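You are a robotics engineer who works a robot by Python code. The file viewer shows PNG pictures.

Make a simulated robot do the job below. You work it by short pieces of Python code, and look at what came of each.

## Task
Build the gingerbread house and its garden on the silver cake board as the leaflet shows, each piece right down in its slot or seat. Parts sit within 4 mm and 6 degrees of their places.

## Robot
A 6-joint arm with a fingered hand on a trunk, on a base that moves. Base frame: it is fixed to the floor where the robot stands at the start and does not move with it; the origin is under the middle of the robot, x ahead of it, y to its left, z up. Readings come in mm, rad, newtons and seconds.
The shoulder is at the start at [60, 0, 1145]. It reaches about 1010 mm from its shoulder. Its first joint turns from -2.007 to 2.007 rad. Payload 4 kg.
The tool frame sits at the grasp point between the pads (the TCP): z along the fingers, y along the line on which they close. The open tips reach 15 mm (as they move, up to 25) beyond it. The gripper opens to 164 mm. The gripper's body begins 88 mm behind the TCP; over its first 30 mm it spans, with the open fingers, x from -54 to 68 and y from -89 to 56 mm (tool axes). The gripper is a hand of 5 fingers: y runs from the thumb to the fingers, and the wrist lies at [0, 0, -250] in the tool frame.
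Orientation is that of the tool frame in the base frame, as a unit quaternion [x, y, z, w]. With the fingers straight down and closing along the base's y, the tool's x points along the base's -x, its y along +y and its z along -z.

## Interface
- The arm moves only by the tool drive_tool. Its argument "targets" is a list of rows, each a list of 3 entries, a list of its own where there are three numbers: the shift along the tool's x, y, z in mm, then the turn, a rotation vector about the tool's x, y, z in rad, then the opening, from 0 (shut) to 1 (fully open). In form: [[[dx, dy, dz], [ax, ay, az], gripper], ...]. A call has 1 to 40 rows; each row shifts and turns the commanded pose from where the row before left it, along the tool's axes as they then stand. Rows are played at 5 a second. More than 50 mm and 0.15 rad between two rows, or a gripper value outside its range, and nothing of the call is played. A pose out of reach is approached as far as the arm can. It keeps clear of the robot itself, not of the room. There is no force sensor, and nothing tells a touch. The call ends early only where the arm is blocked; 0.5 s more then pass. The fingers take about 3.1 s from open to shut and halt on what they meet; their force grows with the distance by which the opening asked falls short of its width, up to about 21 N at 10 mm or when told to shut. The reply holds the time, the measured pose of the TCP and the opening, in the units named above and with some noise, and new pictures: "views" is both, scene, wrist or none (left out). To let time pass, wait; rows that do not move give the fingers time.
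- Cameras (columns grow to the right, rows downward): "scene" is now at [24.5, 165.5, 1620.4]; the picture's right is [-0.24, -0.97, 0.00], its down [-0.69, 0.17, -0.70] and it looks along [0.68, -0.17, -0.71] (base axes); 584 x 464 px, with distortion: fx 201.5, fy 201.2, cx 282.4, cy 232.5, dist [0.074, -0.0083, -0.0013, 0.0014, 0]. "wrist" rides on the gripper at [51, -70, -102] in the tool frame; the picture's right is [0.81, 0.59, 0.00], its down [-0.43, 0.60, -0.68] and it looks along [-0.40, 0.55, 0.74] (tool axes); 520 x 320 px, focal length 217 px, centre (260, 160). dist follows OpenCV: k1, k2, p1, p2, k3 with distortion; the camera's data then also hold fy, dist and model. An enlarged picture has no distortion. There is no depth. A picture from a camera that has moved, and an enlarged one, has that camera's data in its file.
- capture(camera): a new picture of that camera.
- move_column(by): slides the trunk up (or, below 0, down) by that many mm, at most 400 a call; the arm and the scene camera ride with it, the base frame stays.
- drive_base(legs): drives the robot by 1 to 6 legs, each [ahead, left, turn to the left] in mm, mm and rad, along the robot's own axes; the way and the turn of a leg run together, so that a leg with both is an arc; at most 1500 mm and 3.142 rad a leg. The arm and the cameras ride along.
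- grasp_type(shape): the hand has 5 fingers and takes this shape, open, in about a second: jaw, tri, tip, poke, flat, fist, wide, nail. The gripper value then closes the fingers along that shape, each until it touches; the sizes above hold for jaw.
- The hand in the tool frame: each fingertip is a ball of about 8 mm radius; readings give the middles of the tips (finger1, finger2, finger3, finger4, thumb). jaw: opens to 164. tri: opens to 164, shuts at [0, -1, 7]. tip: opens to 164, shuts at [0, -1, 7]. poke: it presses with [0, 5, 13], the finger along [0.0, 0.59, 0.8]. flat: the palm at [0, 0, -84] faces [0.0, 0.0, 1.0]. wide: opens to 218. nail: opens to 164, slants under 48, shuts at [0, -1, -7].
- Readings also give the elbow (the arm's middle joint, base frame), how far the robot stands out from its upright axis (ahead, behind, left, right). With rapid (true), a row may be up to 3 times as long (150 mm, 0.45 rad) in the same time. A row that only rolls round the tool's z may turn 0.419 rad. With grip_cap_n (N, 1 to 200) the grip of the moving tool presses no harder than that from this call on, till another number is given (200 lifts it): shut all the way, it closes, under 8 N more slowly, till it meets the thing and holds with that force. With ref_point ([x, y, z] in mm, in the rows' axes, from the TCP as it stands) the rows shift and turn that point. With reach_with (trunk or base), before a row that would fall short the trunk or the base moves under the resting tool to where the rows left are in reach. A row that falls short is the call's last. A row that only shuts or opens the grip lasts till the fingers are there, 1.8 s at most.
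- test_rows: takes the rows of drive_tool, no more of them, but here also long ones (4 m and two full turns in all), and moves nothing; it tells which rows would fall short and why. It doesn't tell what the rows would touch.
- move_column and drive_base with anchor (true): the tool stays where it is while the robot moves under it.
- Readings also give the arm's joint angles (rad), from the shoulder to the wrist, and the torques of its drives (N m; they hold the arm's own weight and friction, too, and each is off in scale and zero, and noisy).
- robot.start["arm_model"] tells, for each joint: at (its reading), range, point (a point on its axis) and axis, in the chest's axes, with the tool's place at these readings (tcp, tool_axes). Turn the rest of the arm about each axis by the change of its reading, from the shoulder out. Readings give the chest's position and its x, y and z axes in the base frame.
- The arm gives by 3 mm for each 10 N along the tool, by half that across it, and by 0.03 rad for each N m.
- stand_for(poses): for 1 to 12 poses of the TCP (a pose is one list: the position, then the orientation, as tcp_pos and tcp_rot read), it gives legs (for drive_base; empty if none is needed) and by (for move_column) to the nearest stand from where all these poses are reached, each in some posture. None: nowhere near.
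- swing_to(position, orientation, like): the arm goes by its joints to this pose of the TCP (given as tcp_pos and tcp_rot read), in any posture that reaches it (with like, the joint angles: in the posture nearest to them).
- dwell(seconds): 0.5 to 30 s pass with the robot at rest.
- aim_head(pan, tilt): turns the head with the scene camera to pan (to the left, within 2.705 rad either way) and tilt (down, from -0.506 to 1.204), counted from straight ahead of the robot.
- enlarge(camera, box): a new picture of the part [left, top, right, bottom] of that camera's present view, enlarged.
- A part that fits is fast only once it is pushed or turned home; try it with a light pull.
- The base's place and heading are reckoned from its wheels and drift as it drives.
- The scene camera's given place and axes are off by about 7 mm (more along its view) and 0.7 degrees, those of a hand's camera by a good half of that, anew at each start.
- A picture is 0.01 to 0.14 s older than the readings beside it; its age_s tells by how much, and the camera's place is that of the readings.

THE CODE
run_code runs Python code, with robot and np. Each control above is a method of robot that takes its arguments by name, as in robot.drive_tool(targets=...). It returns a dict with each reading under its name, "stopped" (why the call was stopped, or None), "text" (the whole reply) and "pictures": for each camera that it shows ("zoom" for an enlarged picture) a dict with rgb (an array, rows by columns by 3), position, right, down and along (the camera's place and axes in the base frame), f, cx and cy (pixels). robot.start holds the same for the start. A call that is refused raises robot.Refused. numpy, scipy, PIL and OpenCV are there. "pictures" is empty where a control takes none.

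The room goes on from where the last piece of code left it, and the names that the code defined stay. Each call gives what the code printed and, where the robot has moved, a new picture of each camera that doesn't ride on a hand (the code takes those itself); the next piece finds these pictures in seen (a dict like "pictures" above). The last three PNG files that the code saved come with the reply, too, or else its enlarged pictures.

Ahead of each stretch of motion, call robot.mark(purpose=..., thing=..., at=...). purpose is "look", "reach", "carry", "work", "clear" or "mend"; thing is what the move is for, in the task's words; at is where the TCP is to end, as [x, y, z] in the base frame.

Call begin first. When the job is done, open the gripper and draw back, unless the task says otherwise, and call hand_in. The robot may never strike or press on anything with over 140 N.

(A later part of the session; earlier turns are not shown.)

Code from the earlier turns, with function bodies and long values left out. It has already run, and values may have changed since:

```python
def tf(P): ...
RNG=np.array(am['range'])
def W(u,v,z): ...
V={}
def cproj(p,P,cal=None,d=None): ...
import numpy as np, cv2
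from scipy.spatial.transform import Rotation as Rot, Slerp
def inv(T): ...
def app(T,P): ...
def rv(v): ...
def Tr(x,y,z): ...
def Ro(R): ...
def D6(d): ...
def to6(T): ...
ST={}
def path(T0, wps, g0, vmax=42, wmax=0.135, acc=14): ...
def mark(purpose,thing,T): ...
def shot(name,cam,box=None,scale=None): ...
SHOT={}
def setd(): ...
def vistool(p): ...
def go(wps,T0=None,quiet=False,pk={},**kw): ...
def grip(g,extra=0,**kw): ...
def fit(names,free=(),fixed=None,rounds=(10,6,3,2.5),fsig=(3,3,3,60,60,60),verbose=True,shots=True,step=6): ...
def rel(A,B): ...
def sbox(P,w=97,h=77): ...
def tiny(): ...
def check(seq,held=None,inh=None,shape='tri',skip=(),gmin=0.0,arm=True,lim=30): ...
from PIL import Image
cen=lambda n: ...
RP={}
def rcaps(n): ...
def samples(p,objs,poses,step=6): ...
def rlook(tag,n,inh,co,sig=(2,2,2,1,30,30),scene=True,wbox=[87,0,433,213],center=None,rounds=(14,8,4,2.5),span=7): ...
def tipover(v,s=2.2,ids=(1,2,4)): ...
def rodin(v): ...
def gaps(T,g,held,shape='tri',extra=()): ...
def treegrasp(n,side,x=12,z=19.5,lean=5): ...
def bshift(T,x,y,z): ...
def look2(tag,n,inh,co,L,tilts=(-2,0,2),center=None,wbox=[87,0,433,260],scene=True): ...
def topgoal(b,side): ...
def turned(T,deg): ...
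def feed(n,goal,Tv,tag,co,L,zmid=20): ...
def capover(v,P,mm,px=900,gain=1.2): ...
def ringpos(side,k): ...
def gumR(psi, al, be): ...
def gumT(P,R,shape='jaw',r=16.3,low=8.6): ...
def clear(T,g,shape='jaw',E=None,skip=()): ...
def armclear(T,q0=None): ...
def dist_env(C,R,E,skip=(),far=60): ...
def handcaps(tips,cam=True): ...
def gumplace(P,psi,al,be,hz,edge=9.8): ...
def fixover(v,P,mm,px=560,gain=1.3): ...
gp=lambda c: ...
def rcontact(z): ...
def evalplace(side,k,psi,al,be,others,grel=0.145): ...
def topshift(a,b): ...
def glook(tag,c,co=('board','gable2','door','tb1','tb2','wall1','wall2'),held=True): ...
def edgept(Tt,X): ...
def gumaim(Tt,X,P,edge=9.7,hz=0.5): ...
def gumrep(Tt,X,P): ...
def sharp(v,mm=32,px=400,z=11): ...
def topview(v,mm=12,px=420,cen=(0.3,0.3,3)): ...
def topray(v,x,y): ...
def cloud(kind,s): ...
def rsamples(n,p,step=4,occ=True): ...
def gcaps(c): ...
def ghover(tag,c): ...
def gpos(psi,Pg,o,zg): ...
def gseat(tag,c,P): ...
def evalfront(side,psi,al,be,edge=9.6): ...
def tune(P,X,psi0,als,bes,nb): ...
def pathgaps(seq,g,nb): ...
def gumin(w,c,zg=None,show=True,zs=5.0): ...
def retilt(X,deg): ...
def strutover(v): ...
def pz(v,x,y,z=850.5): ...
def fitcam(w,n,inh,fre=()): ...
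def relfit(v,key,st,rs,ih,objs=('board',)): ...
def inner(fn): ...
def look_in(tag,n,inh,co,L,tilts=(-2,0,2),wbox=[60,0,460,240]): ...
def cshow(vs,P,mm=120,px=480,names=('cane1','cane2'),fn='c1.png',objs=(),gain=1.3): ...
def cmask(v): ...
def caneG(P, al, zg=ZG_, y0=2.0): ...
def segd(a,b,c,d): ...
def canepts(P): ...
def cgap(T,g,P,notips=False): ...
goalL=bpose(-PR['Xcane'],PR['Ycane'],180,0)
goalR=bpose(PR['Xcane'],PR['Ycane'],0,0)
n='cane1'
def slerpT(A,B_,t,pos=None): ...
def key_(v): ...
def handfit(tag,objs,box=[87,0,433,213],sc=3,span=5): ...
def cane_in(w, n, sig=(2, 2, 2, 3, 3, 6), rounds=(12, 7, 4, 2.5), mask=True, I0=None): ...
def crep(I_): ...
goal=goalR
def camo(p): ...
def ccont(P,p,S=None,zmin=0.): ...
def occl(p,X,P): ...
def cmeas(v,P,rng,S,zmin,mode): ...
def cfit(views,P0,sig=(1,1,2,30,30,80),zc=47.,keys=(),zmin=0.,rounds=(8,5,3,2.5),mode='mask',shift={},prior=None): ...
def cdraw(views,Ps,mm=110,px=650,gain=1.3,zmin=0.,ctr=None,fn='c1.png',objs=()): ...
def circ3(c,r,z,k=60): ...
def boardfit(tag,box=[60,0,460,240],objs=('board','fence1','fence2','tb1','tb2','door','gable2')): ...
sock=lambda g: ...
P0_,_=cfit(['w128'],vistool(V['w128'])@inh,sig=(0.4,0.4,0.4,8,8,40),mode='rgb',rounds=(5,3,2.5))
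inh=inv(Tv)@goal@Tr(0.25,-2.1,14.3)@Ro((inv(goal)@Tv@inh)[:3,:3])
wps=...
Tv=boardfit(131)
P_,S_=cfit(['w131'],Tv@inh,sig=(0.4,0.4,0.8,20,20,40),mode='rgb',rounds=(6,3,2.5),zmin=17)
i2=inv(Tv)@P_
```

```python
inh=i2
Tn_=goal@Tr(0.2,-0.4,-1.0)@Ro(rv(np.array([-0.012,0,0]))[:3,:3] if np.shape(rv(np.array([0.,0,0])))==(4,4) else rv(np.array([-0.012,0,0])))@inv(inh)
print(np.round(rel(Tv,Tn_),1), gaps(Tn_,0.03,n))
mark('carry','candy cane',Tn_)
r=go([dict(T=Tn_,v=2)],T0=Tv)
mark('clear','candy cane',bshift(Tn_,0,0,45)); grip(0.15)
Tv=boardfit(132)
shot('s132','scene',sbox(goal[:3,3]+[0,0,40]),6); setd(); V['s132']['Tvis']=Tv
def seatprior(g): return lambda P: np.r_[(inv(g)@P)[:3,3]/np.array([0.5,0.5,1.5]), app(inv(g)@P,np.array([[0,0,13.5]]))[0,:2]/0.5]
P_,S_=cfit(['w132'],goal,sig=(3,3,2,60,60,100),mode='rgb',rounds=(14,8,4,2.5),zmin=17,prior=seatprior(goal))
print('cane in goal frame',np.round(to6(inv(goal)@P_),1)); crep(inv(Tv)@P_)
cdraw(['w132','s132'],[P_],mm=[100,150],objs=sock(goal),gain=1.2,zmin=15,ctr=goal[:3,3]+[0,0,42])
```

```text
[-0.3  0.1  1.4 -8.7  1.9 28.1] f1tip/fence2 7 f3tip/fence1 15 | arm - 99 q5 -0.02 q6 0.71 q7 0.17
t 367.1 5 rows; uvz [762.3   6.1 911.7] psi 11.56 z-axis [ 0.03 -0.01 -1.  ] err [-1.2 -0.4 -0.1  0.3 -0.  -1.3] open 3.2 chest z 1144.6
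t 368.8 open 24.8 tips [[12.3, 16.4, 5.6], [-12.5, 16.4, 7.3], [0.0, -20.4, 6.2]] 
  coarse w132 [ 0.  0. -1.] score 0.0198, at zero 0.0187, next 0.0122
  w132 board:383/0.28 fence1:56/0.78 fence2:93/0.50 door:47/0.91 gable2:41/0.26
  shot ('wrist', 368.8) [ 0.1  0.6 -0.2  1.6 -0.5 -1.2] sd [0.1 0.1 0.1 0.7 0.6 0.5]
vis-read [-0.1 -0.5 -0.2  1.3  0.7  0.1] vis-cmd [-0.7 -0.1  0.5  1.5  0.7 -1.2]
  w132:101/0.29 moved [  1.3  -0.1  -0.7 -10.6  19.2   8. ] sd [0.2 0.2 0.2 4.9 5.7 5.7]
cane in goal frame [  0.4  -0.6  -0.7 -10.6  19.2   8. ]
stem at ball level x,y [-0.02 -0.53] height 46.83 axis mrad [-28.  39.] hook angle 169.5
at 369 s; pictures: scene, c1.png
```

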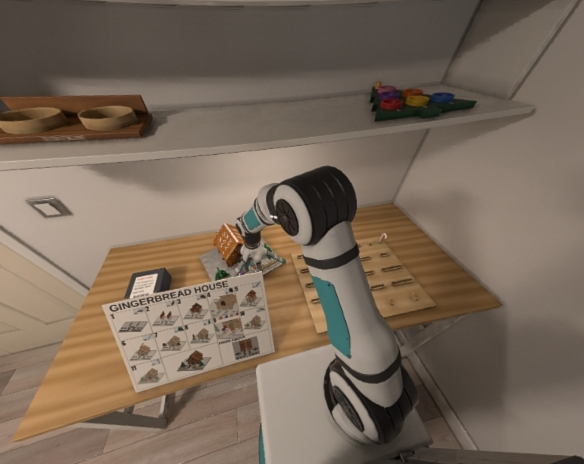

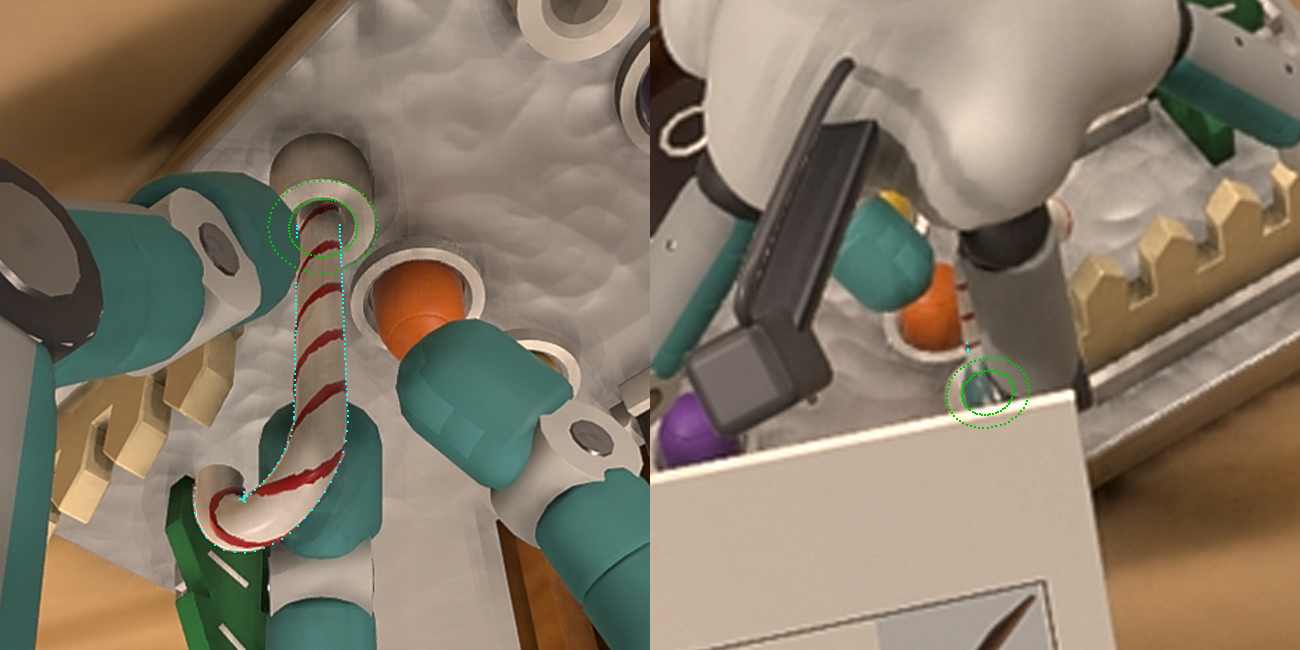

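```python
RP['cane1']=P_.copy(); rcaps('cane1')
n='cane2'; AL=-5; ZG_=48.
G,I=caneG(RP[n],AL,ZG_,0.5); Hv=G@Tr(0,0,-45)
C=Tv.copy()
def yawed(T,deg,c=None):
    c=T[:3,3] if c is None else c; A=np.eye(4); A[:3,:3]=Rot.from_euler('z',deg,degrees=True).as_matrix(); A[:3,3]=c-A[:3,:3]@c; return A@T
w0=bshift(yawed(C,4),0,1.5,10)
w1=bshift(yawed(C,9),0,1.5,46)
w2=slerpT(w1,Hv,0.12,W(762,-45,995))
w3=slerpT(w1,Hv,0.92,W(800,-570,985))
wps=[dict(T=w0,v=8,r=3,g=0.2),dict(T=w1,v=18,r=6,g=0.2),dict(T=w2,r=30),dict(T=w3,r=25,g=0.17),dict(T=Hv,v=22,g=0.17)]
seq=path(C,wps,ST['g']); print(len(seq), type(seq[0])); check(seq,shape='tri')
for s_ in seq[:8]:
    print(np.round(app(inv(goalR),s_[0][:3,3][None])[0],1), round(s_[1],2), cgap(s_[0],s_[1],RP['cane1']))
print(gaps(G,0.15,n), RNG)
tiny()
```

```text
23 <class 'tuple'>
hand 23 rows: f1tip*/fence2 6@0, f3tip/cane1 8@1, f2tip/cane1 27@5, thtip/cane2 20@21, f2tip/cane2 16@22
arm 23 rows: 
joint 23 rows: 
[ 1.2  0.8 56.3] 0.17 (7.9, 'f3tip')
[ 1.2  1.4 59.9] 0.19 (8.1, 'f3tip')
[ 1.3  1.8 65.3] 0.2 (8.9, 'f3tip')
[ 1.3  1.8 82. ] 0.2 (9.1, 'f3tip')
[ 2.9  1.1 99. ] 0.2 (18.3, 'f3tip')
[ 21.4  -7.1 114.6] 0.2 (27.8, 'f2tip')
[ 52.  -19.5 132.4] 0.2 (47.4, 'f2tip')
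[ 90.4 -32.2 135.7] 0.2 (70.8, 'f2tip')
 | arm - 99 q5 0.05 q6 1.01 q7 -2.22 [[-1.95  1.95]
 [-0.31  2.71]
 [ 0.    0.  ]
 [ 0.03  2.57]
 [-2.86  2.86]
 [-1.41  1.41]
 [-3.    3.  ]]
at 369 s; pictures: a.png
```

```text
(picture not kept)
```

```python
mark('clear','candy cane',w1)
mark('reach','candy cane',G)
r=go(wps,T0=Tv)
Tv=handfit(133,['rack_'],box=[87,0,433,260],span=7)
shot('s133','scene',sbox(W(800,-600,910)),6); setd(); V['s133']['Tvis']=Tv
P_,S_=cfit(['w133'],RP[n],sig=(2,2,2,4,4,8),zmin=20,rounds=(10,6,3,2.5))
crep(inv(Tv)@P_); print('to G',np.round(rel(Tv,caneG(P_,AL,ZG_,0.5)[0]),1), np.round(rel(Tv,G),1))
cdraw(['w133','s133'],[P_],mm=[110,150],gain=1.3,zmin=18)
```

```text
t 374.4 23 rows; uvz [ 799.3 -613.5  950.5] psi 84.06 z-axis [ 0.05  0.   -1.  ] err [ 2.7 -0.  -1.3 -1.2  5.3  8.4] open 28.2 chest z 1143.8
  coarse w133 [ 0. -1.  2.] score 0.0262, at zero 0.0258, next 0.0242
  w133 rack_:335/0.43
  shot ('wrist', 374.4) [ 0.8 -0.1  0.5  0.4 -3.6 -0.3] sd [0.6 0.6 0.4 2.7 2.3 2.3]
vis-read [ 0.3  1.4  1.2 -1.2 -4.8  1.4] vis-cmd [ 3.   1.3 -0.1 -2.4  0.4  9.8]
  w133:92/0.22 moved [-0.7 -0.9 -2.2  2.7  2.9  1.9] sd [0.3 0.3 0.7 3.3 3.1 5.2]
stem at ball level x,y [-3.45  0.21] height 95.29 axis mrad [4. 5.] hook angle 354.3
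to G [ -3.6  -0.5  47.3   4.8  -3.6 -11.7] [-3.  -1.4 45.1  2.4 -0.4 -9.8]
at 374 s; pictures: scene, c1.png
```

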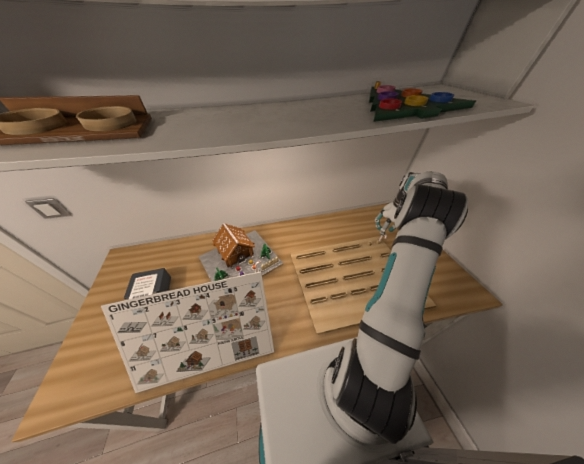

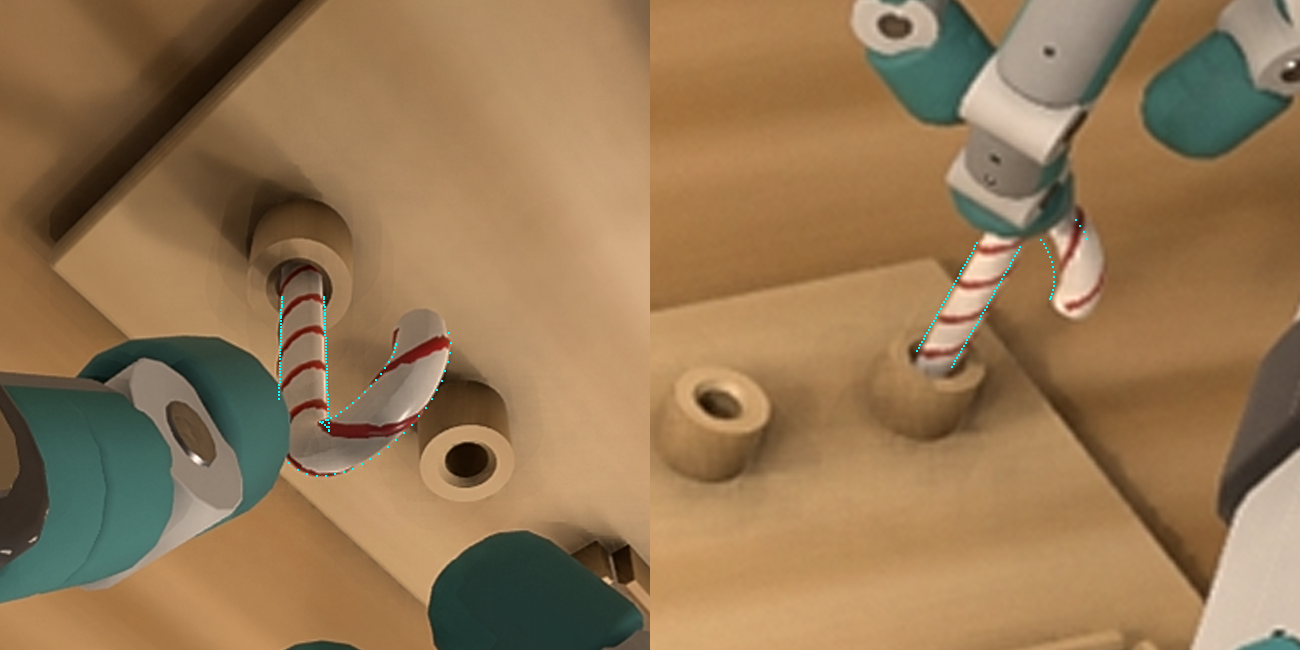

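```python
Ga=Tv@D6(np.array([-3.3,-1.0,46.2,3.5,-2,-10.5]))
mark('reach','candy cane',Ga)
r=go([dict(T=Ga@Tr(0,0,-30),v=14,r=4),dict(T=Ga,v=16,g=0.15)],T0=Tv)
Tv=handfit(134,['rack_'],box=[87,0,433,260],span=4)
P_,S_=cfit(['w134'],RP[n],sig=(2,2,2,4,4,8),zmin=20,rounds=(10,6,3,2.5))
crep(inv(Tv)@P_); print('to G',np.round(rel(Tv,caneG(P_,AL,ZG_,0.5)[0]),1), np.round(rel(Tv,G),1))
cdraw(['w134'],[P_],mm=[110],gain=1.3,zmin=18)
```

```text
t 375.7 4 rows; uvz [ 805.2 -615.7  903.9] psi 85.08 z-axis [ 0.06 -0.01 -1.  ] err [-0.3 -2.4 -0.6  5.6 -0.6 -9.3] open 24.8 chest z 1143.8
  coarse w134 [ 1. -2.  1.] score 0.0243, at zero 0.0109, next 0.0224
  w134 rack_:211/0.50
  shot ('wrist', 375.7) [ 1.6 -0.5  1.7 -3.7  2.2  2.4] sd [0.5 0.6 0.4 3.4 2.7 2.9]
vis-read [-0.   3.5  2.2 -7.7  1.   1.2] vis-cmd [-0.3  1.1  1.7 -2.1  0.5 -8. ]
  w134:81/0.35 moved [-0.6 -1.5 -2.2 -0.8  1.2  8.9] sd [0.2 0.3 0.3 3.2 2.8 5.7]
stem at ball level x,y [0.13 0.5 ] height 47.43 axis mrad [0. 0.] hook angle 355.0
to G [ 0.1 -0.  -0.6  0.1 -0.  -0.2] [ 0.6 -1.5 -2.8  1.   1.1  8.7]
at 376 s; pictures: scene, c1.png
```

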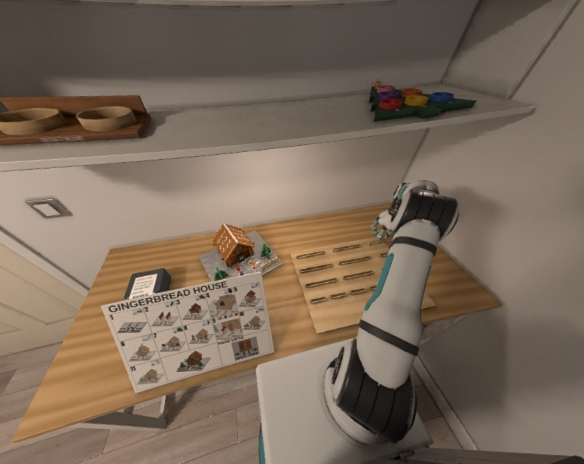

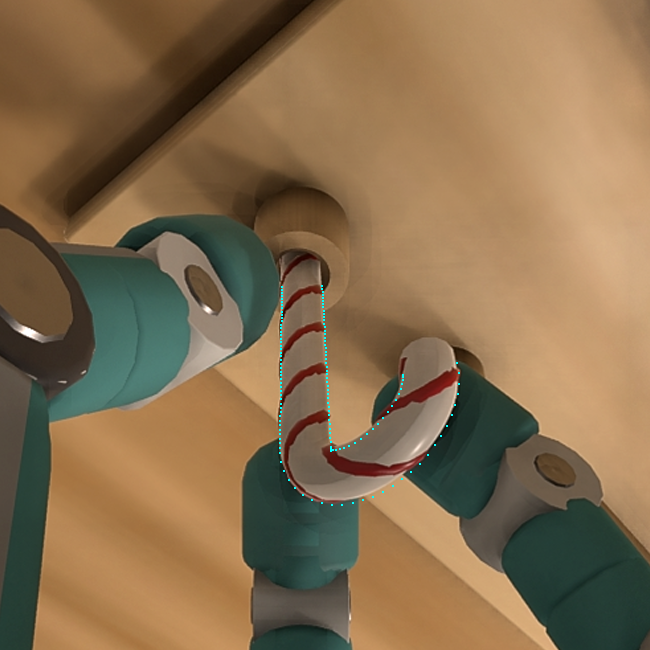

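```python
Ia=inv(Tv)@P_; goal=goalL
grip(0,grip_cap_n=8)
mark('carry','candy cane',goal@inv(Ia))
r=go([dict(T=ST['C']@Tr(0,0,-27),v=9)])
Tv=handfit(135,['rack_'],box=[87,0,433,260],span=4)
shot('s135','scene',sbox(W(800,-600,925)),6); setd(); V['s135']['Tvis']=Tv
print(np.round(np.array(V['w135']['tips']),1).tolist())
P_,S_=cfit(['w135'],Tv@Ia,sig=(0.6,0.6,1.5,30,30,100),rounds=(12,7,4,2.5)); inh=inv(Tv)@P_; crep(inh); print('tip',np.round(inh[:3,3],2))
cdraw(['w135','s135'],[P_],mm=[100,130],gain=1.3)
```

```text
t 377.0 open 0.2 tips [[6.0, 7.0, 8.9], [-5.0, 7.3, 9.7], [0.5, -9.5, 7.9]] 
t 378.3 4 rows; uvz [ 805.1 -613.9  930.2] psi 85.08 z-axis [ 0.06 -0.01 -1.  ] err [-1.6 -0.5  0.2  5.6 -0.6 -9.3] open 0.4 chest z 1143.8
  coarse w135 [-1. -1. -3.] score 0.0258, at zero 0.0073, next 0.0195
  w135 rack_:221/0.50
  shot ('wrist', 378.3) [ 0.9  1.8  1.  -1.6 -2.2  0.3] sd [0.6 0.6 0.3 2.5 2.9 2.6]
vis-read [ 0.2  2.   0.7 -1.4 -0.4  1.9] vis-cmd [-1.4  1.5  0.8  4.2 -1.  -7.3]
[[90.0, -29.2, 4.3], [5.3, 6.6, 8.0], [-6.2, 7.3, 6.5], [-89.7, -29.4, 5.3], [-0.7, -9.5, 6.5]]
  w135:51/0.49 moved [ -0.1   0.8   1.7 -17.4  10.8  39.6] sd [0.2 0.3 0.4 2.8 3.1 6.5]
stem at ball level x,y [-0.08 -0.25] height 45.77 axis mrad [  9. -18.] hook angle 352.7
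tip [-0.49  0.59 52.26]
at 378 s; pictures: scene, c1.png
```

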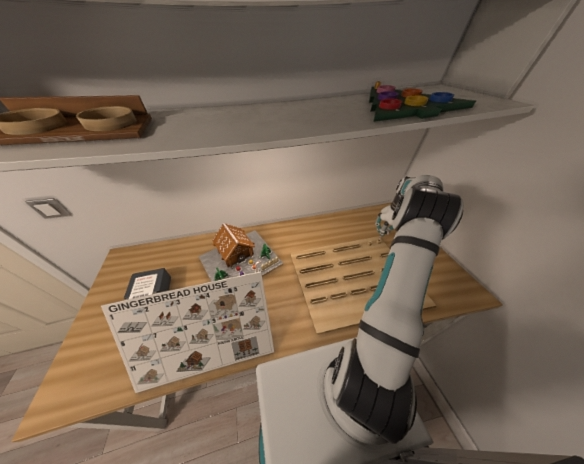

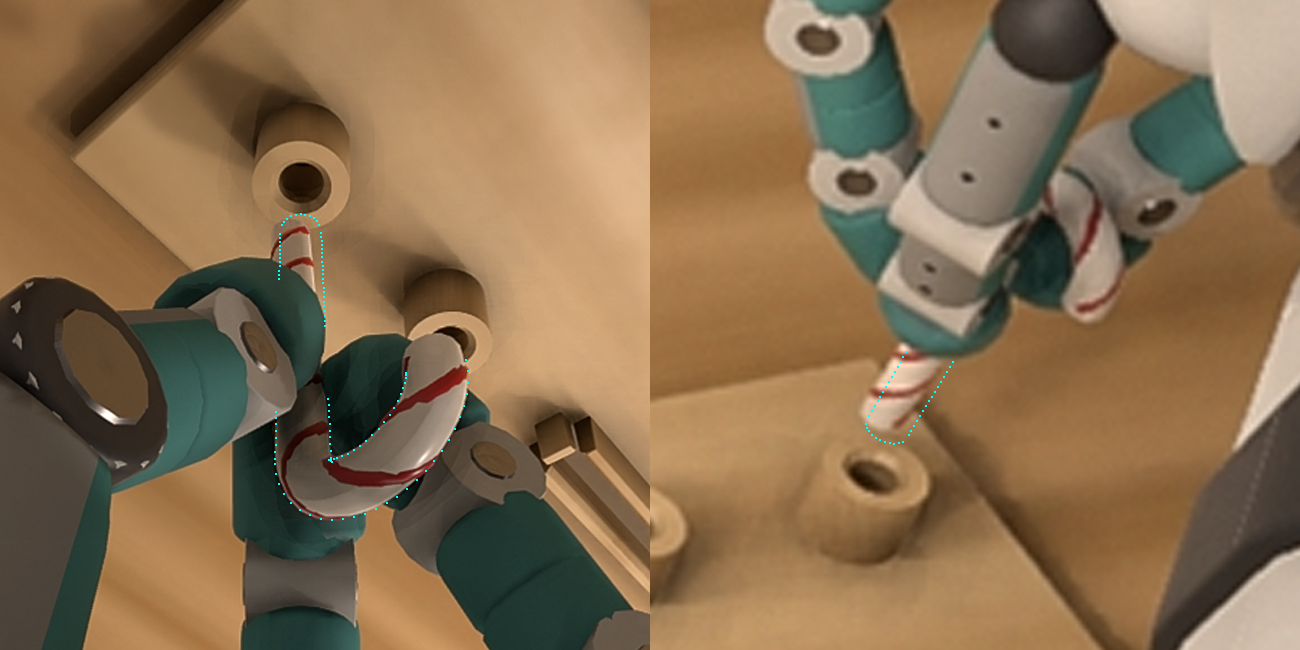

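```python
SHOT[key_('s135')]=np.zeros(6); setd(); fit(['s135'],fixed=['rack_'],rounds=(3,2.5))
Pb=Tv@inh
for rx,ry in ((0,0),(25,-25),(-25,25),(25,25),(-25,-25)):
    P0_=Pb@Tr(0,0,60)@D6(np.array([0,0,0,rx,ry,0.]))@Tr(0,0,-60)
    P_,S_=cfit(['w135'],P0_,sig=(1,1,1.5,40,40,100),rounds=(10,6,4,2.5),mode='rgb'); i_=inv(Tv)@P_; crep(i_); print('   tip',np.round(i_[:3,3],2))
a=V['w135']['rgb']; uv=cproj(V['w135'],app(Pb,np.array([[3,0,40.]])))[0].astype(int)
Image.fromarray(np.clip(a[uv[1]-140:uv[1]+160,uv[0]-150:uv[0]+150]*1.6,0,255).astype(np.uint8)).resize((900,900),Image.BICUBIC).save('z1.png')
```

```text
s135 rack_:359/0.15
  shot ('scene', 378.3) [ 0.1 -0.1  0.2 -0.   0.1 -0.3] sd [0.6 0.6 0.6 0.6 0.6 0.7]
  w135:79/0.19 moved [-0.4  0.1 -0.6 25.9 21.9 -2.5] sd [0.2 0.2 0.4 2.3 2.  5.7]
stem at ball level x,y [-0.52 -0.31] height 46.36 axis mrad [34.  5.] hook angle 352.9
   tip [-2.1  -0.52 52.84]
  w135:69/0.14 moved [-0.1  0.6 -0.3 25.4 29.5  4.2] sd [0.2 0.2 0.4 2.6 2.3 5.4]
stem at ball level x,y [ 0.06 -1.29] height 46.09 axis mrad [20. 31.] hook angle 352.4
   tip [-0.85 -2.71 52.56]
  w135:73/0.20 moved [-0.7 -0.3 -0.5 21.7 20.  -8.7] sd [0.2 0.2 0.4 3.  2.4 5.8]
stem at ball level x,y [-1.04  0.52] height 46.21 axis mrad [ 53. -27.] hook angle 353.3
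   tip [-3.49  1.78 52.63]
  w135:80/0.19 moved [-0.1 -0.3 -0.6  1.6 -3.1 -2.5] sd [0.2 0.2 0.4 2.4 2.1 5.5]
stem at ball level x,y [-0.54 -0.29] height 46.4 axis mrad [34.  5.] hook angle 352.9
   tip [-2.12 -0.53 52.87]
  w135:80/0.19 moved [-0.7  0.5 -0.5 50.3 47.1 -3.7] sd [0.2 0.2 0.4 2.4 2.1 5.4]
stem at ball level x,y [-0.51 -0.34] height 46.33 axis mrad [34.  4.] hook angle 352.9
   tip [-2.08 -0.53 52.8 ]
at 378 s; pictures: z1.png
```

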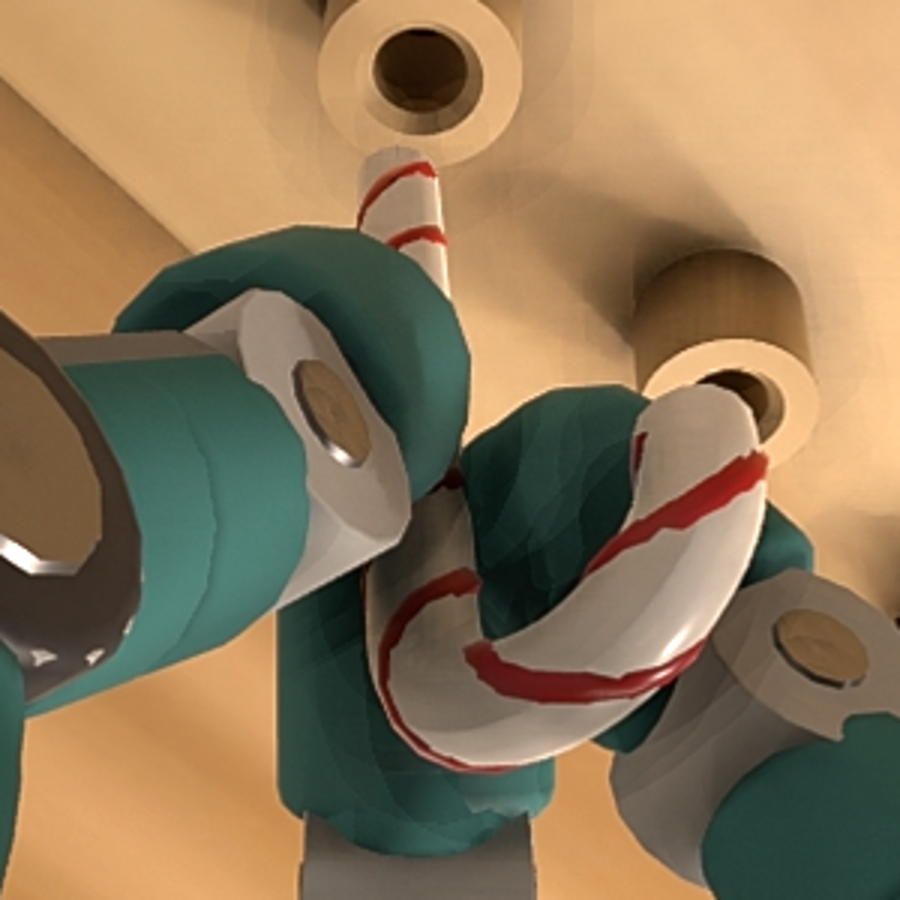

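```python
inh=i_; crep(inh)
P2_,_=cfit(['w135','s135'],Tv@inh,sig=(1,1,1.5,40,40,100),rounds=(5,3,2.5),mode='rgb',shift={'s135':2.0}); crep(inv(Tv)@P2_); print('tip',np.round((inv(Tv)@P2_)[:3,3],2))
cdraw(['w135','s135'],[Tv@inh],mm=[100,130],gain=1.3)
RP[n]=Tv@inh; rcaps(n)
Tg=goal@inv(inh); Hs=bshift(Tg,0,0,22)
C=ST['C']
print(np.round(tf(Hs[:3,3]),1), gaps(Tg,0.03,n)); print(gaps(Tg,0.15,n)); print(gaps(Hs,0.03,n))
w1=C@Tr(0,0,-25)
w2=slerpT(C,Hs,0.1,W(790,-550,1000))
w3=slerpT(C,Hs,0.95,W(765,0,1012))
w4=bshift(Hs,0,0,45)
wps=[dict(T=w1,v=22,r=15),dict(T=w2,r=30),dict(T=w3,r=30),dict(T=w4,r=14,v=25),dict(T=Hs,v=16)]
seq=path(C,wps,0); print(len(seq)); check(seq,held=n,inh=inh,shape='tri')
for s_ in seq[-10:]: print(np.round(tf(s_[0][:3,3]),0), gaps(s_[0],0.03,n))
```

```text
stem at ball level x,y [-0.51 -0.34] height 46.33 axis mrad [34.  4.] hook angle 352.9
  w135:83/0.21 s135:10/0.21 moved [-0.1 -0.1 -0.1  1.3 -0.4  0.1 -0.2 -1.5] sd [0.2 0.2 0.3 2.4 2.1 5.3 0.5 0.6]
stem at ball level x,y [-0.57 -0.27] height 46.45 axis mrad [34.  5.] hook angle 352.9
tip [-2.14 -0.52 52.92]
[742.2  58.1 933.4] f1tip/fence2 14 | arm - 99 q5 0.05 q6 0.74 q7 0.16
f1tip/fence2 14 | arm - 99 q5 0.05 q6 0.74 q7 0.16
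 | arm - 99 q5 0.04 q6 0.78 q7 0.16
24
hand 24 rows: f4tip*/cane1 28@22, f1tip*/fence2 27@23
arm 24 rows: 
joint 24 rows: 
part 24 rows: cane1 21@17, fence2 28@21, sockL 7@23
[ 770.  -99. 1010.]  | arm shelf2 67 q5 0.02 q6 0.93 q7 -0.38
[ 768.  -59. 1011.]  | arm shelf2 67 q5 0.03 q6 0.94 q7 -0.23
[ 766.  -20. 1011.]  | arm shelf2 67 q5 0.03 q6 0.95 q7 -0.09
[ 761.    5. 1006.]  | arm shelf2 72 q5 0.04 q6 0.94 q7 0.00
[755.  26. 997.]  | arm shelf2 81 q5 0.04 q6 0.92 q7 0.07
[747.  45. 986.]  | arm shelf2 92 q5 0.04 q6 0.89 q7 0.13
[743.  57. 974.]  | arm - 99 q5 0.04 q6 0.87 q7 0.16
[742.  58. 959.]  | arm - 99 q5 0.04 q6 0.84 q7 0.16
[742.  58. 944.]  | arm - 99 q5 0.04 q6 0.80 q7 0.16
[742.  58. 933.]  | arm - 99 q5 0.04 q6 0.78 q7 0.16
at 378 s; pictures: c1.png
```

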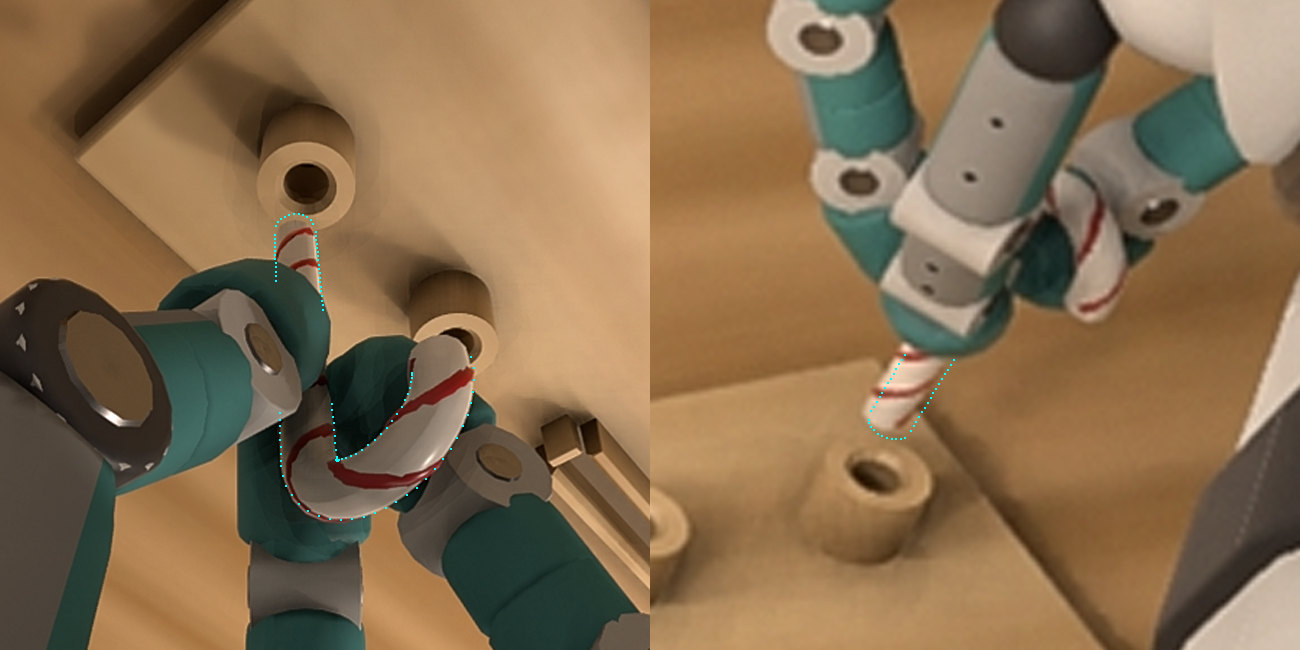

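```python
mark('carry','candy cane',Tg)
r=go(wps)
Tv=boardfit(136)
print(np.round(np.array(V['w136']['tips']),1).tolist())
print('cane in goal frame (old hold)',np.round(to6(inv(goal)@Tv@inh),1))
P_,S_=cfit(['w136'],Tv@inh,sig=(0.5,0.5,0.8,15,15,40),mode='rgb',rounds=(6,4,2.5)); i2=inv(Tv)@P_; crep(i2); print('tip',np.round(i2[:3,3],2))
print('cane in goal frame',np.round(to6(inv(goal)@P_),1))
cdraw(['w136','w136'],[P_],mm=[40,110],objs=sock(goal),gain=1.4,ctr=goal[:3,3]+[0,0,32])
```

```text
t 384.2 24 rows; uvz [739.6  55.8 932. ] psi 14.79 z-axis [-0.01  0.03 -1.  ] err [-1.7 -3.1  1.3  1.6  0.3 -4.3] open 0.9 chest z 1144.9
  coarse w136 [0. 0. 0.] score 0.0201, at zero 0.0201, next 0.0148
  w136 board:381/0.31 fence2:149/0.62 tb1:32/1.00 tb2:37/0.36 door:14/0.34 gable2:31/0.19
  shot ('wrist', 384.2) [ 0.5  0.6 -0.9  1.8 -3.3 -3.7] sd [0.2 0.2 0.1 0.9 0.8 0.5]
vis-read [ 0.5 -0.   0.8  0.9 -3.4  0.5] vis-cmd [-1.2 -3.1  2.1  2.5 -3.1 -3.8]
[[89.5, -28.4, 5.0], [5.3, 6.6, 8.0], [-6.2, 6.6, 7.3], [-88.9, -29.1, 5.7], [-0.7, -9.5, 6.5]]
cane in goal frame (old hold) [-0.9  3.4 19.9  2.7  2.8  3.9]
  w136:78/0.29 moved [ -0.3   0.   -0.   16.5   7.2 -17.4] sd [0.1 0.2 0.3 2.5 2.2 5.3]
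stem at ball level x,y [-0.8  -0.36] height 46.34 axis mrad [43. 20.] hook angle 353.9
tip [-2.79 -1.27 52.79]
cane in goal frame [ -1.5   4.2  19.8  19.2  10.  -13.6]
at 384 s; pictures: scene, c1.png
```

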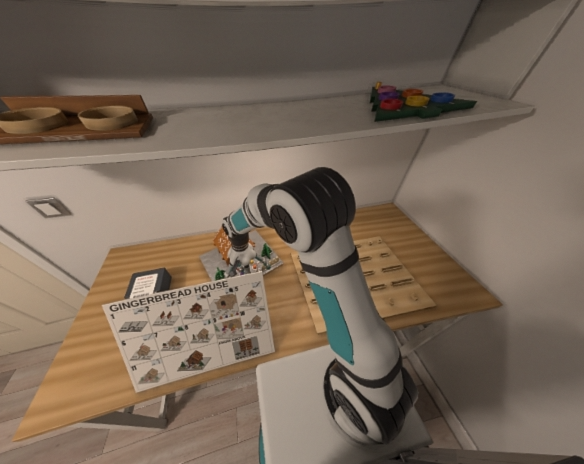

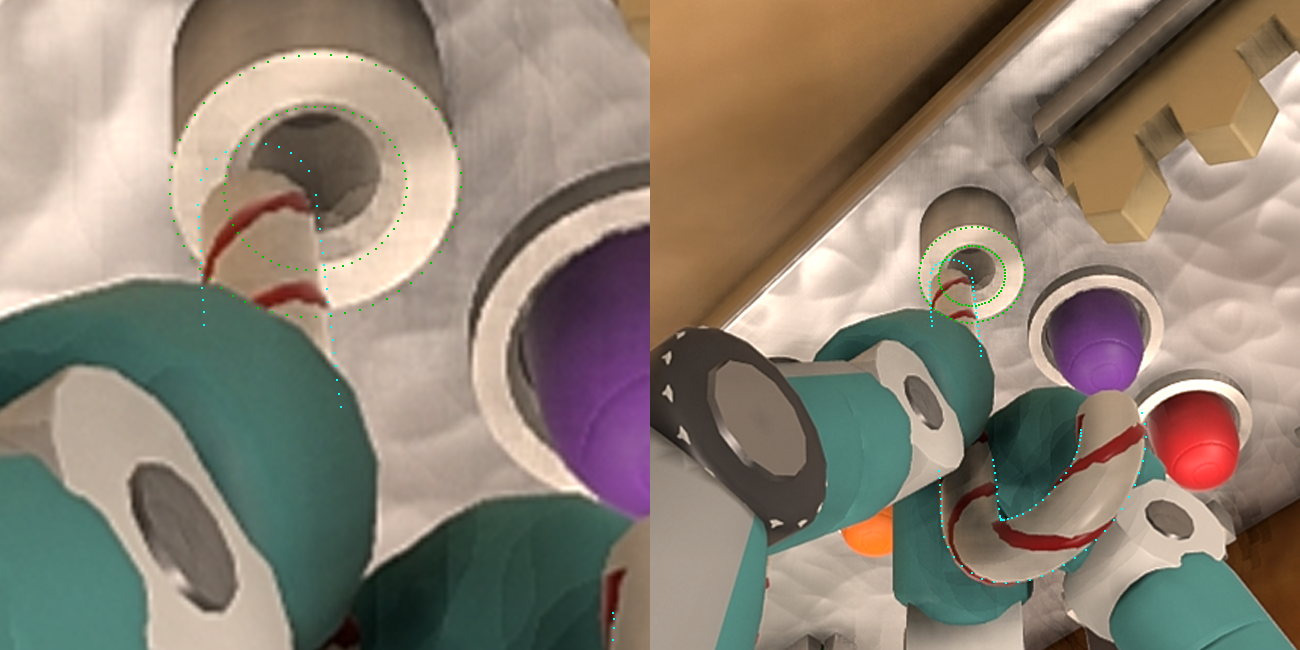

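```python
def tipmove(I_,d,zc=46.):
    # tilt about the grip so that the lower end shifts by d (tool x,y)
    c=app(I_,np.array([[0,0,zc]]))[0]; w=np.cross([0,0,1.],[d[0],d[1],0])/zc
    A=np.eye(4); A[:3,:3]=Rot.from_rotvec(w).as_matrix(); A[:3,3]=c-A[:3,:3]@c; return A@I_
for k in (1.4,1.9,2.4):
    P_,S_=cfit(['w136'],Tv@tipmove(i2,k*np.array([-0.59,0.81])),sig=(0.5,0.5,0.8,25,25,40),mode='rgb',rounds=(3,2.5,2)); i3=inv(Tv)@P_; crep(i3); print('tip',np.round(i3[:3,3],2),'cane in goal frame',np.round(to6(inv(goal)@P_),1))
    if k==1.9: Pk=P_.copy()
T5=vistool(V['w135'])
P5,_=cfit(['w135'],T5@tipmove(inh,1.0*np.array([-0.59,0.81])),sig=(0.5,0.5,0.8,25,25,40),mode='rgb',rounds=(2.5,2)); crep(inv(T5)@P5); print('tip135',np.round((inv(T5)@P5)[:3,3],2))
shot('s136','scene',sbox(goal[:3,3]+[0,0,40]),6); setd(); V['s136']['Tvis']=Tv
cdraw(['w136','w136'],[Pk],mm=[40,80],objs=sock(goal),gain=1.4,ctr=goal[:3,3]+[0,0,45])
```

```text
w136:64/0.36 moved [-0.1 -0.1  0.3 -5.1  2.7 -9. ] sd [0.2 0.2 0.4 2.2 1.9 6.5]
stem at ball level x,y [-0.91 -0.22] height 46.06 axis mrad [ 63. -10.] hook angle 354.5
tip [-3.81  0.26 52.46] cane in goal frame [ -2.7   2.8  20.1  -8.5  33.3 -23.6]
  w136:66/0.33 moved [ -0.2  -0.2   0.2   3.2  -4.6 -11.2] sd [0.2 0.2 0.4 2.2 1.8 6.2]
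stem at ball level x,y [-0.95 -0.18] height 46.16 axis mrad [ 63. -10.] hook angle 354.7
tip [-3.86  0.29 52.57] cane in goal frame [ -2.7   2.8  20.   -8.3  33.3 -26.3]
  w136:59/0.25 moved [  0.    0.1  -0.2   0.5  -4.4 -27. ] sd [0.2 0.2 0.4 2.3 1.8 7. ]
stem at ball level x,y [-0.76 -0.52] height 46.56 axis mrad [ 69. -22.] hook angle 355.6
tip [-3.99  0.49 52.94] cane in goal frame [ -2.9   2.6  19.7 -19.5  40.7 -42.4]
  w135:79/0.22 moved [-0.2 -0.2  0.3 -0.5 -1.7 -1.2] sd [0.2 0.2 0.3 1.9 1.8 5.1]
stem at ball level x,y [-0.63 -0.11] height 45.98 axis mrad [ 45. -14.] hook angle 353.0
tip135 [-2.71  0.52 52.43]
at 384 s; pictures: c1.png
```

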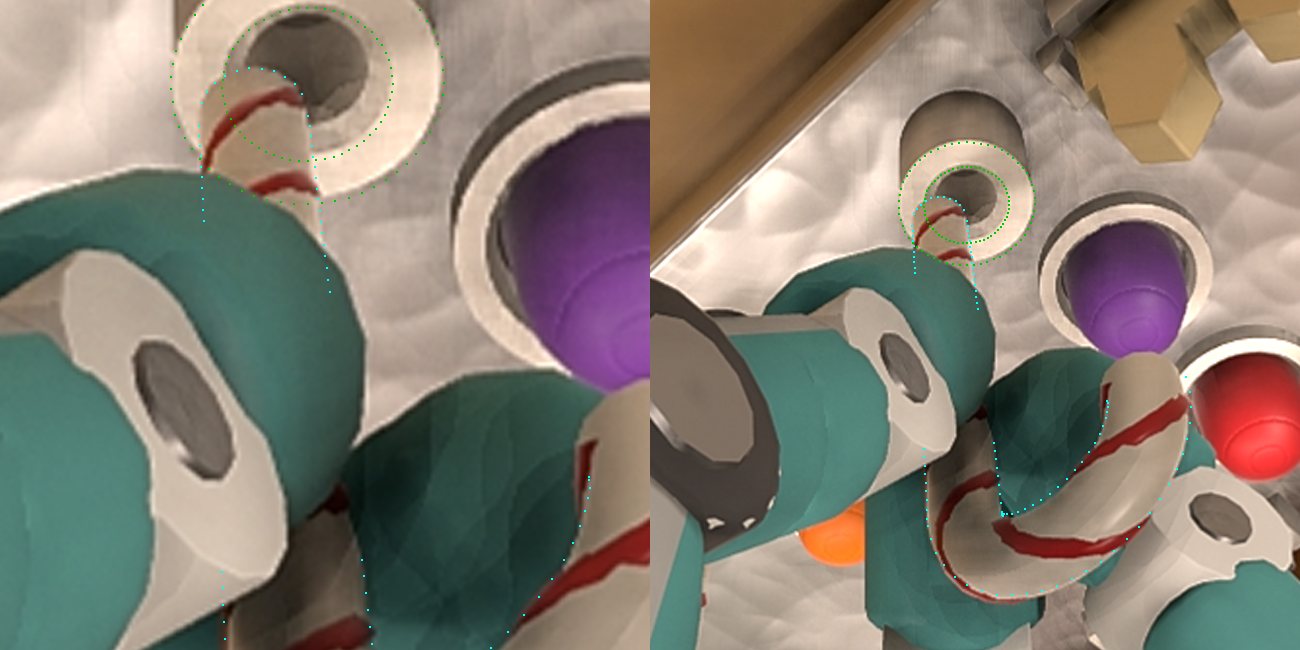

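```python
inh=inv(Tv)@Pk
print(gaps(goal@inv(inh),0.03,n))
wps=[dict(T=goal@Tr(0,0,19)@inv(inh),v=2.5,r=0.5),dict(T=goal@Tr(0,0,15.0)@inv(inh),v=3)]
mark('carry','candy cane',goal@inv(inh))
r=go(wps,T0=Tv)
Tv=boardfit(137)
print('cane in goal frame (old hold)',np.round(to6(inv(goal)@Tv@inh),1))
P_,S_=cfit(['w137'],Tv@inh,sig=(0.4,0.4,0.6,15,15,30),mode='rgb',rounds=(4,3,2)); i2=inv(Tv)@P_; crep(i2)
print('cane in goal frame',np.round(to6(inv(goal)@P_),1))
cdraw(['w137','w137'],[P_],mm=[40,110],objs=sock(goal),gain=1.3,ctr=goal[:3,3]+[0,0,30])
```

```text
f2tip/fence2 17 | arm - 99 q5 0.09 q6 0.75 q7 0.07
t 386.0 7 rows; uvz [741.6  58.9 926.1] psi 16.24 z-axis [-0.02  0.06 -1.  ] err [ 0.7 -0.3  0.2 -3.2  0.1  0.4] open 0.4 chest z 1144.9
  coarse w137 [ 0. -1. -1.] score 0.0196, at zero 0.0150, next 0.0143
  w137 board:371/0.31 fence2:154/0.59 tb1:39/1.01 tb2:15/0.59 door:25/0.62 gable2:26/0.31
  shot ('wrist', 386.0) [ 0.7  0.6 -0.8  0.9 -1.9 -0.5] sd [0.2 0.2 0.1 0.8 0.8 0.6]
vis-read [-0.1 -0.8 -0.5 -0.6 -3.6 -0.6] vis-cmd [ 0.6 -1.1 -0.4 -3.8 -3.4 -0.1]
cane in goal frame (old hold) [ 0.4  0.9 15.4 -3.4  3.8 -0.1]
  w137:68/0.44 moved [ -0.1  -0.1  -0.   11.4 -10.5   6.6] sd [0.1 0.2 0.3 2.4 2.  5.8]
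stem at ball level x,y [-1.05 -0.06] height 46.16 axis mrad [54.  2.] hook angle 354.3
cane in goal frame [ 0.8  1.3 15.4  8.  -6.8  6.6]
at 386 s; pictures: scene, c1.png
```

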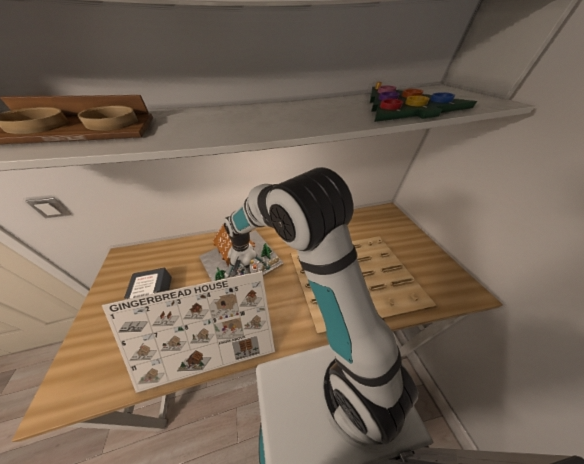

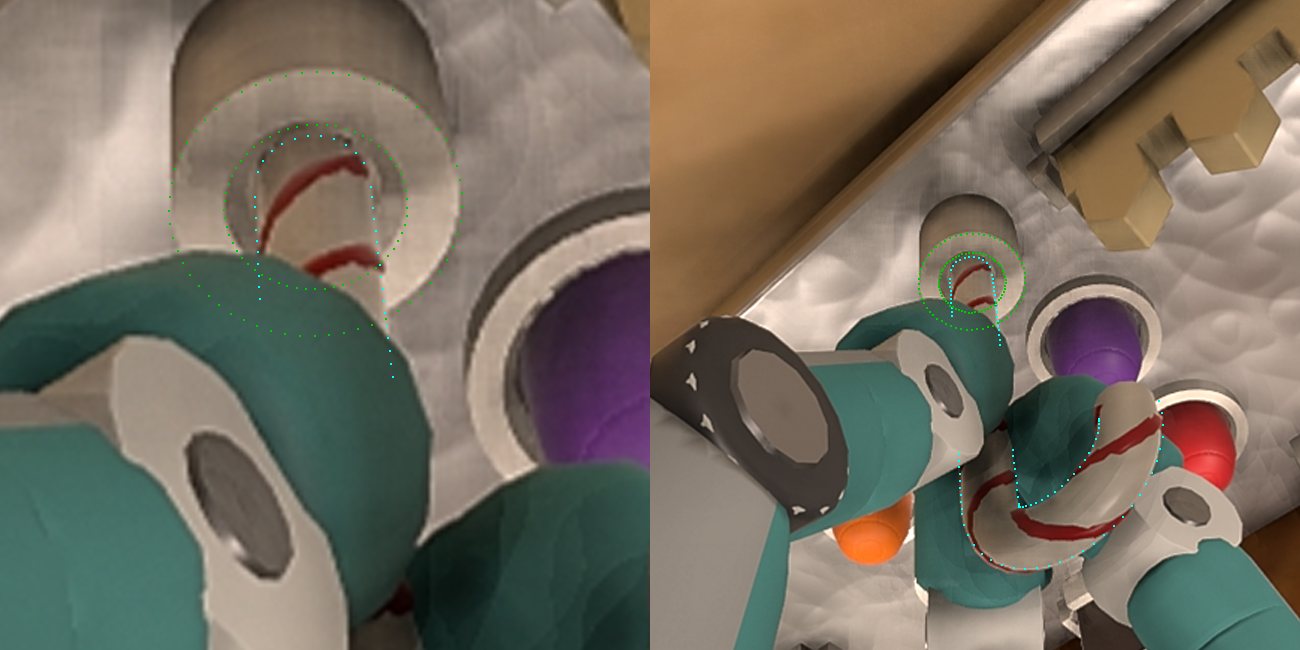

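```python
inh=tipmove(i2,0.25*np.array([-0.59,0.81]))
wps=[dict(T=goal@Tr(0,0,13.5)@inv(inh),v=2,r=0.3),dict(T=goal@Tr(0,0,9)@inv(inh),v=2.5),dict(T=goal@Tr(0.1,0,-0.3)@inv(inh),v=4)]
mark('carry','candy cane',goal@inv(inh))
r=go(wps,T0=Tv)
Tv=boardfit(138)
print('cane in goal frame (old hold)',np.round(to6(inv(goal)@Tv@inh),1))
P_,S_=cfit(['w138'],Tv@inh,sig=(0.4,0.4,1.0,20,20,40),mode='rgb',rounds=(6,3,2.5),zmin=17); i2=inv(Tv)@P_; crep(i2)
print('cane in goal frame',np.round(to6(inv(goal)@P_),1))
cdraw(['w138','w138'],[P_],mm=[45,110],objs=sock(goal),gain=1.3,zmin=15,ctr=goal[:3,3]+[0,0,32])
```

```text
t 387.6 6 rows; uvz [742.4  57.8 909. ] psi 16.24 z-axis [-0.02  0.06 -1.  ] err [-1.   0.4  1.9  5.2  6.3 -5.5] open 0.4 chest z 1144.9
  coarse w138 [ 0.  0. -1.] score 0.0193, at zero 0.0193, next 0.0146
  w138 board:378/0.33 fence2:149/0.60 tb1:16/1.33 tb2:13/0.66 door:32/0.59 gable2:25/0.25
  shot ('wrist', 387.6) [ 0.5  0.2 -0.1  1.1 -1.6 -1.9] sd [0.1 0.2 0.1 0.8 0.7 0.6]
vis-read [ 0.5 -0.3 -1.4 -1.3 -2.7 -0.7] vis-cmd [-0.4  0.1  0.4  3.9  3.6 -6.2]
cane in goal frame (old hold) [-0.1  0.1 -0.8  3.2 -3.9  6.4]
  w138:69/0.42 moved [ 0.   0.1  0.  21.7 -8.1 16.6] sd [0.2 0.3 0.3 9.2 7.3 5.5]
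stem at ball level x,y [-1.02 -0.17] height 46.14 axis mrad [51. 20.] hook angle 353.4
cane in goal frame [  0.3   1.2  -0.7  24.9 -12.   23.1]
at 388 s; pictures: scene, c1.png
```

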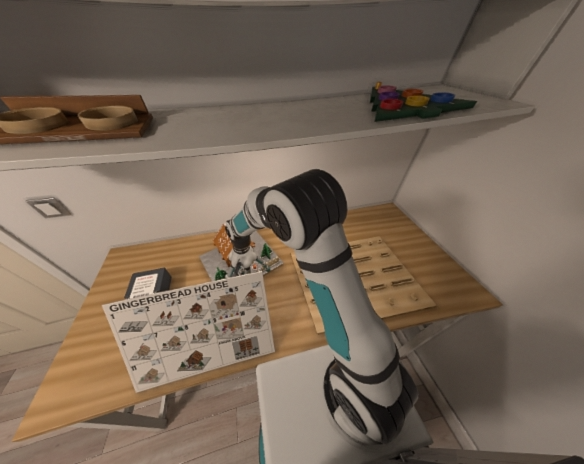

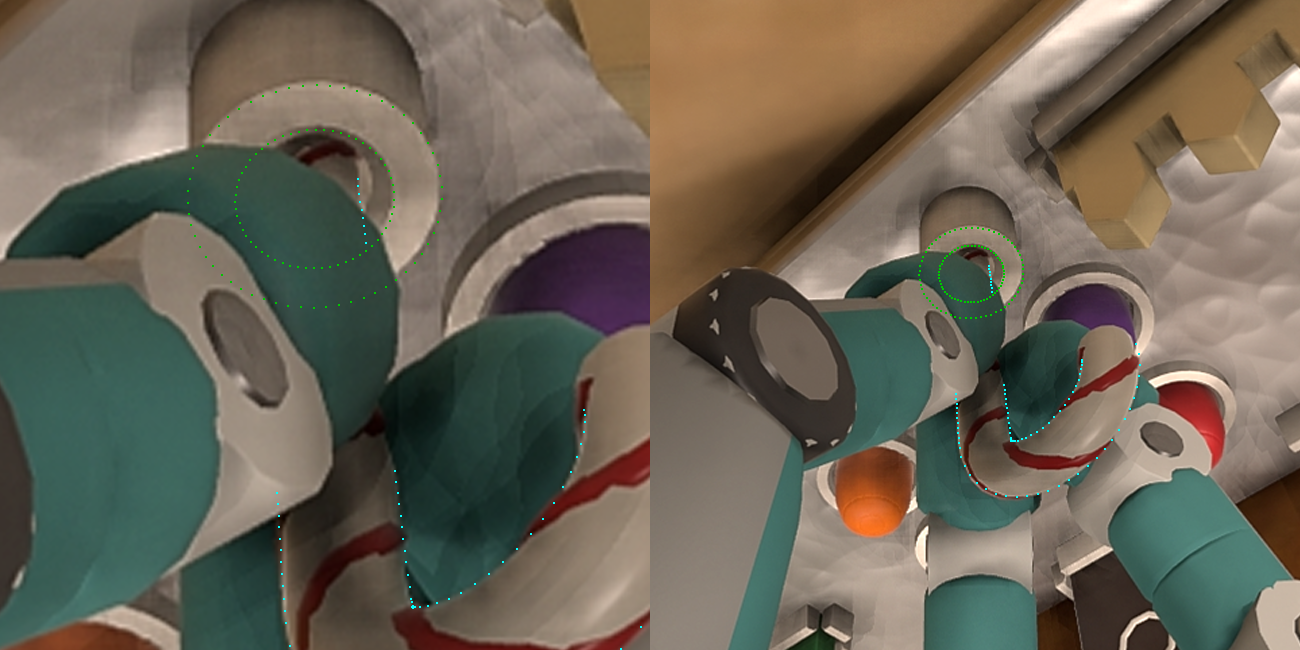

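```python
mark('clear','candy cane',bshift(Tv,0,0,45)); grip(0.17)
Tv=boardfit(139)
P_,S_=cfit(['w139'],goal@Tr(0,0,-0.5),sig=(3,3,2,60,60,100),mode='rgb',rounds=(14,8,4,2.5),zmin=17,prior=seatprior(goal))
print('cane in goal frame',np.round(to6(inv(goal)@P_),1)); crep(inv(Tv)@P_)
cdraw(['w139'],[P_,RP['cane1']],mm=[130],px=900,objs=sock(goal),gain=1.2,zmin=15,ctr=goal[:3,3]+[0,0,42])
```

```text
t 389.3 open 28.1 tips [[13.1, 18.6, 6.3], [-12.9, 16.9, 6.8], [0.1, -22.0, 6.4]] 
  coarse w139 [0. 0. 0.] score 0.0202, at zero 0.0202, next 0.0124
  w139 board:469/0.31 fence2:248/0.63 tb1:68/0.86 tb2:34/0.68 door:49/0.69 gable2:22/0.59
  shot ('wrist', 389.3) [ 0.1  0.1  0.1  0.5 -0.6 -0.7] sd [0.1 0.1 0.  0.6 0.6 0.4]
vis-read [ 0.5 -0.3 -1.1 -2.9 -1.8 -0.8] vis-cmd [-0.2 -0.2  0.5  2.3  4.5 -6.3]
  w139:102/0.33 moved [ 2.  -0.4 -1.6  6.8 48.5 15.7] sd [0.1 0.2 0.4 5.8 4.  5.9]
cane in goal frame [-0.3 -0.  -2.   6.8 48.5 15.7]
stem at ball level x,y [1.03 0.32] height 47.56 axis mrad [110.  -2.] hook angle 353.7
at 389 s; pictures: scene, c1.png
```

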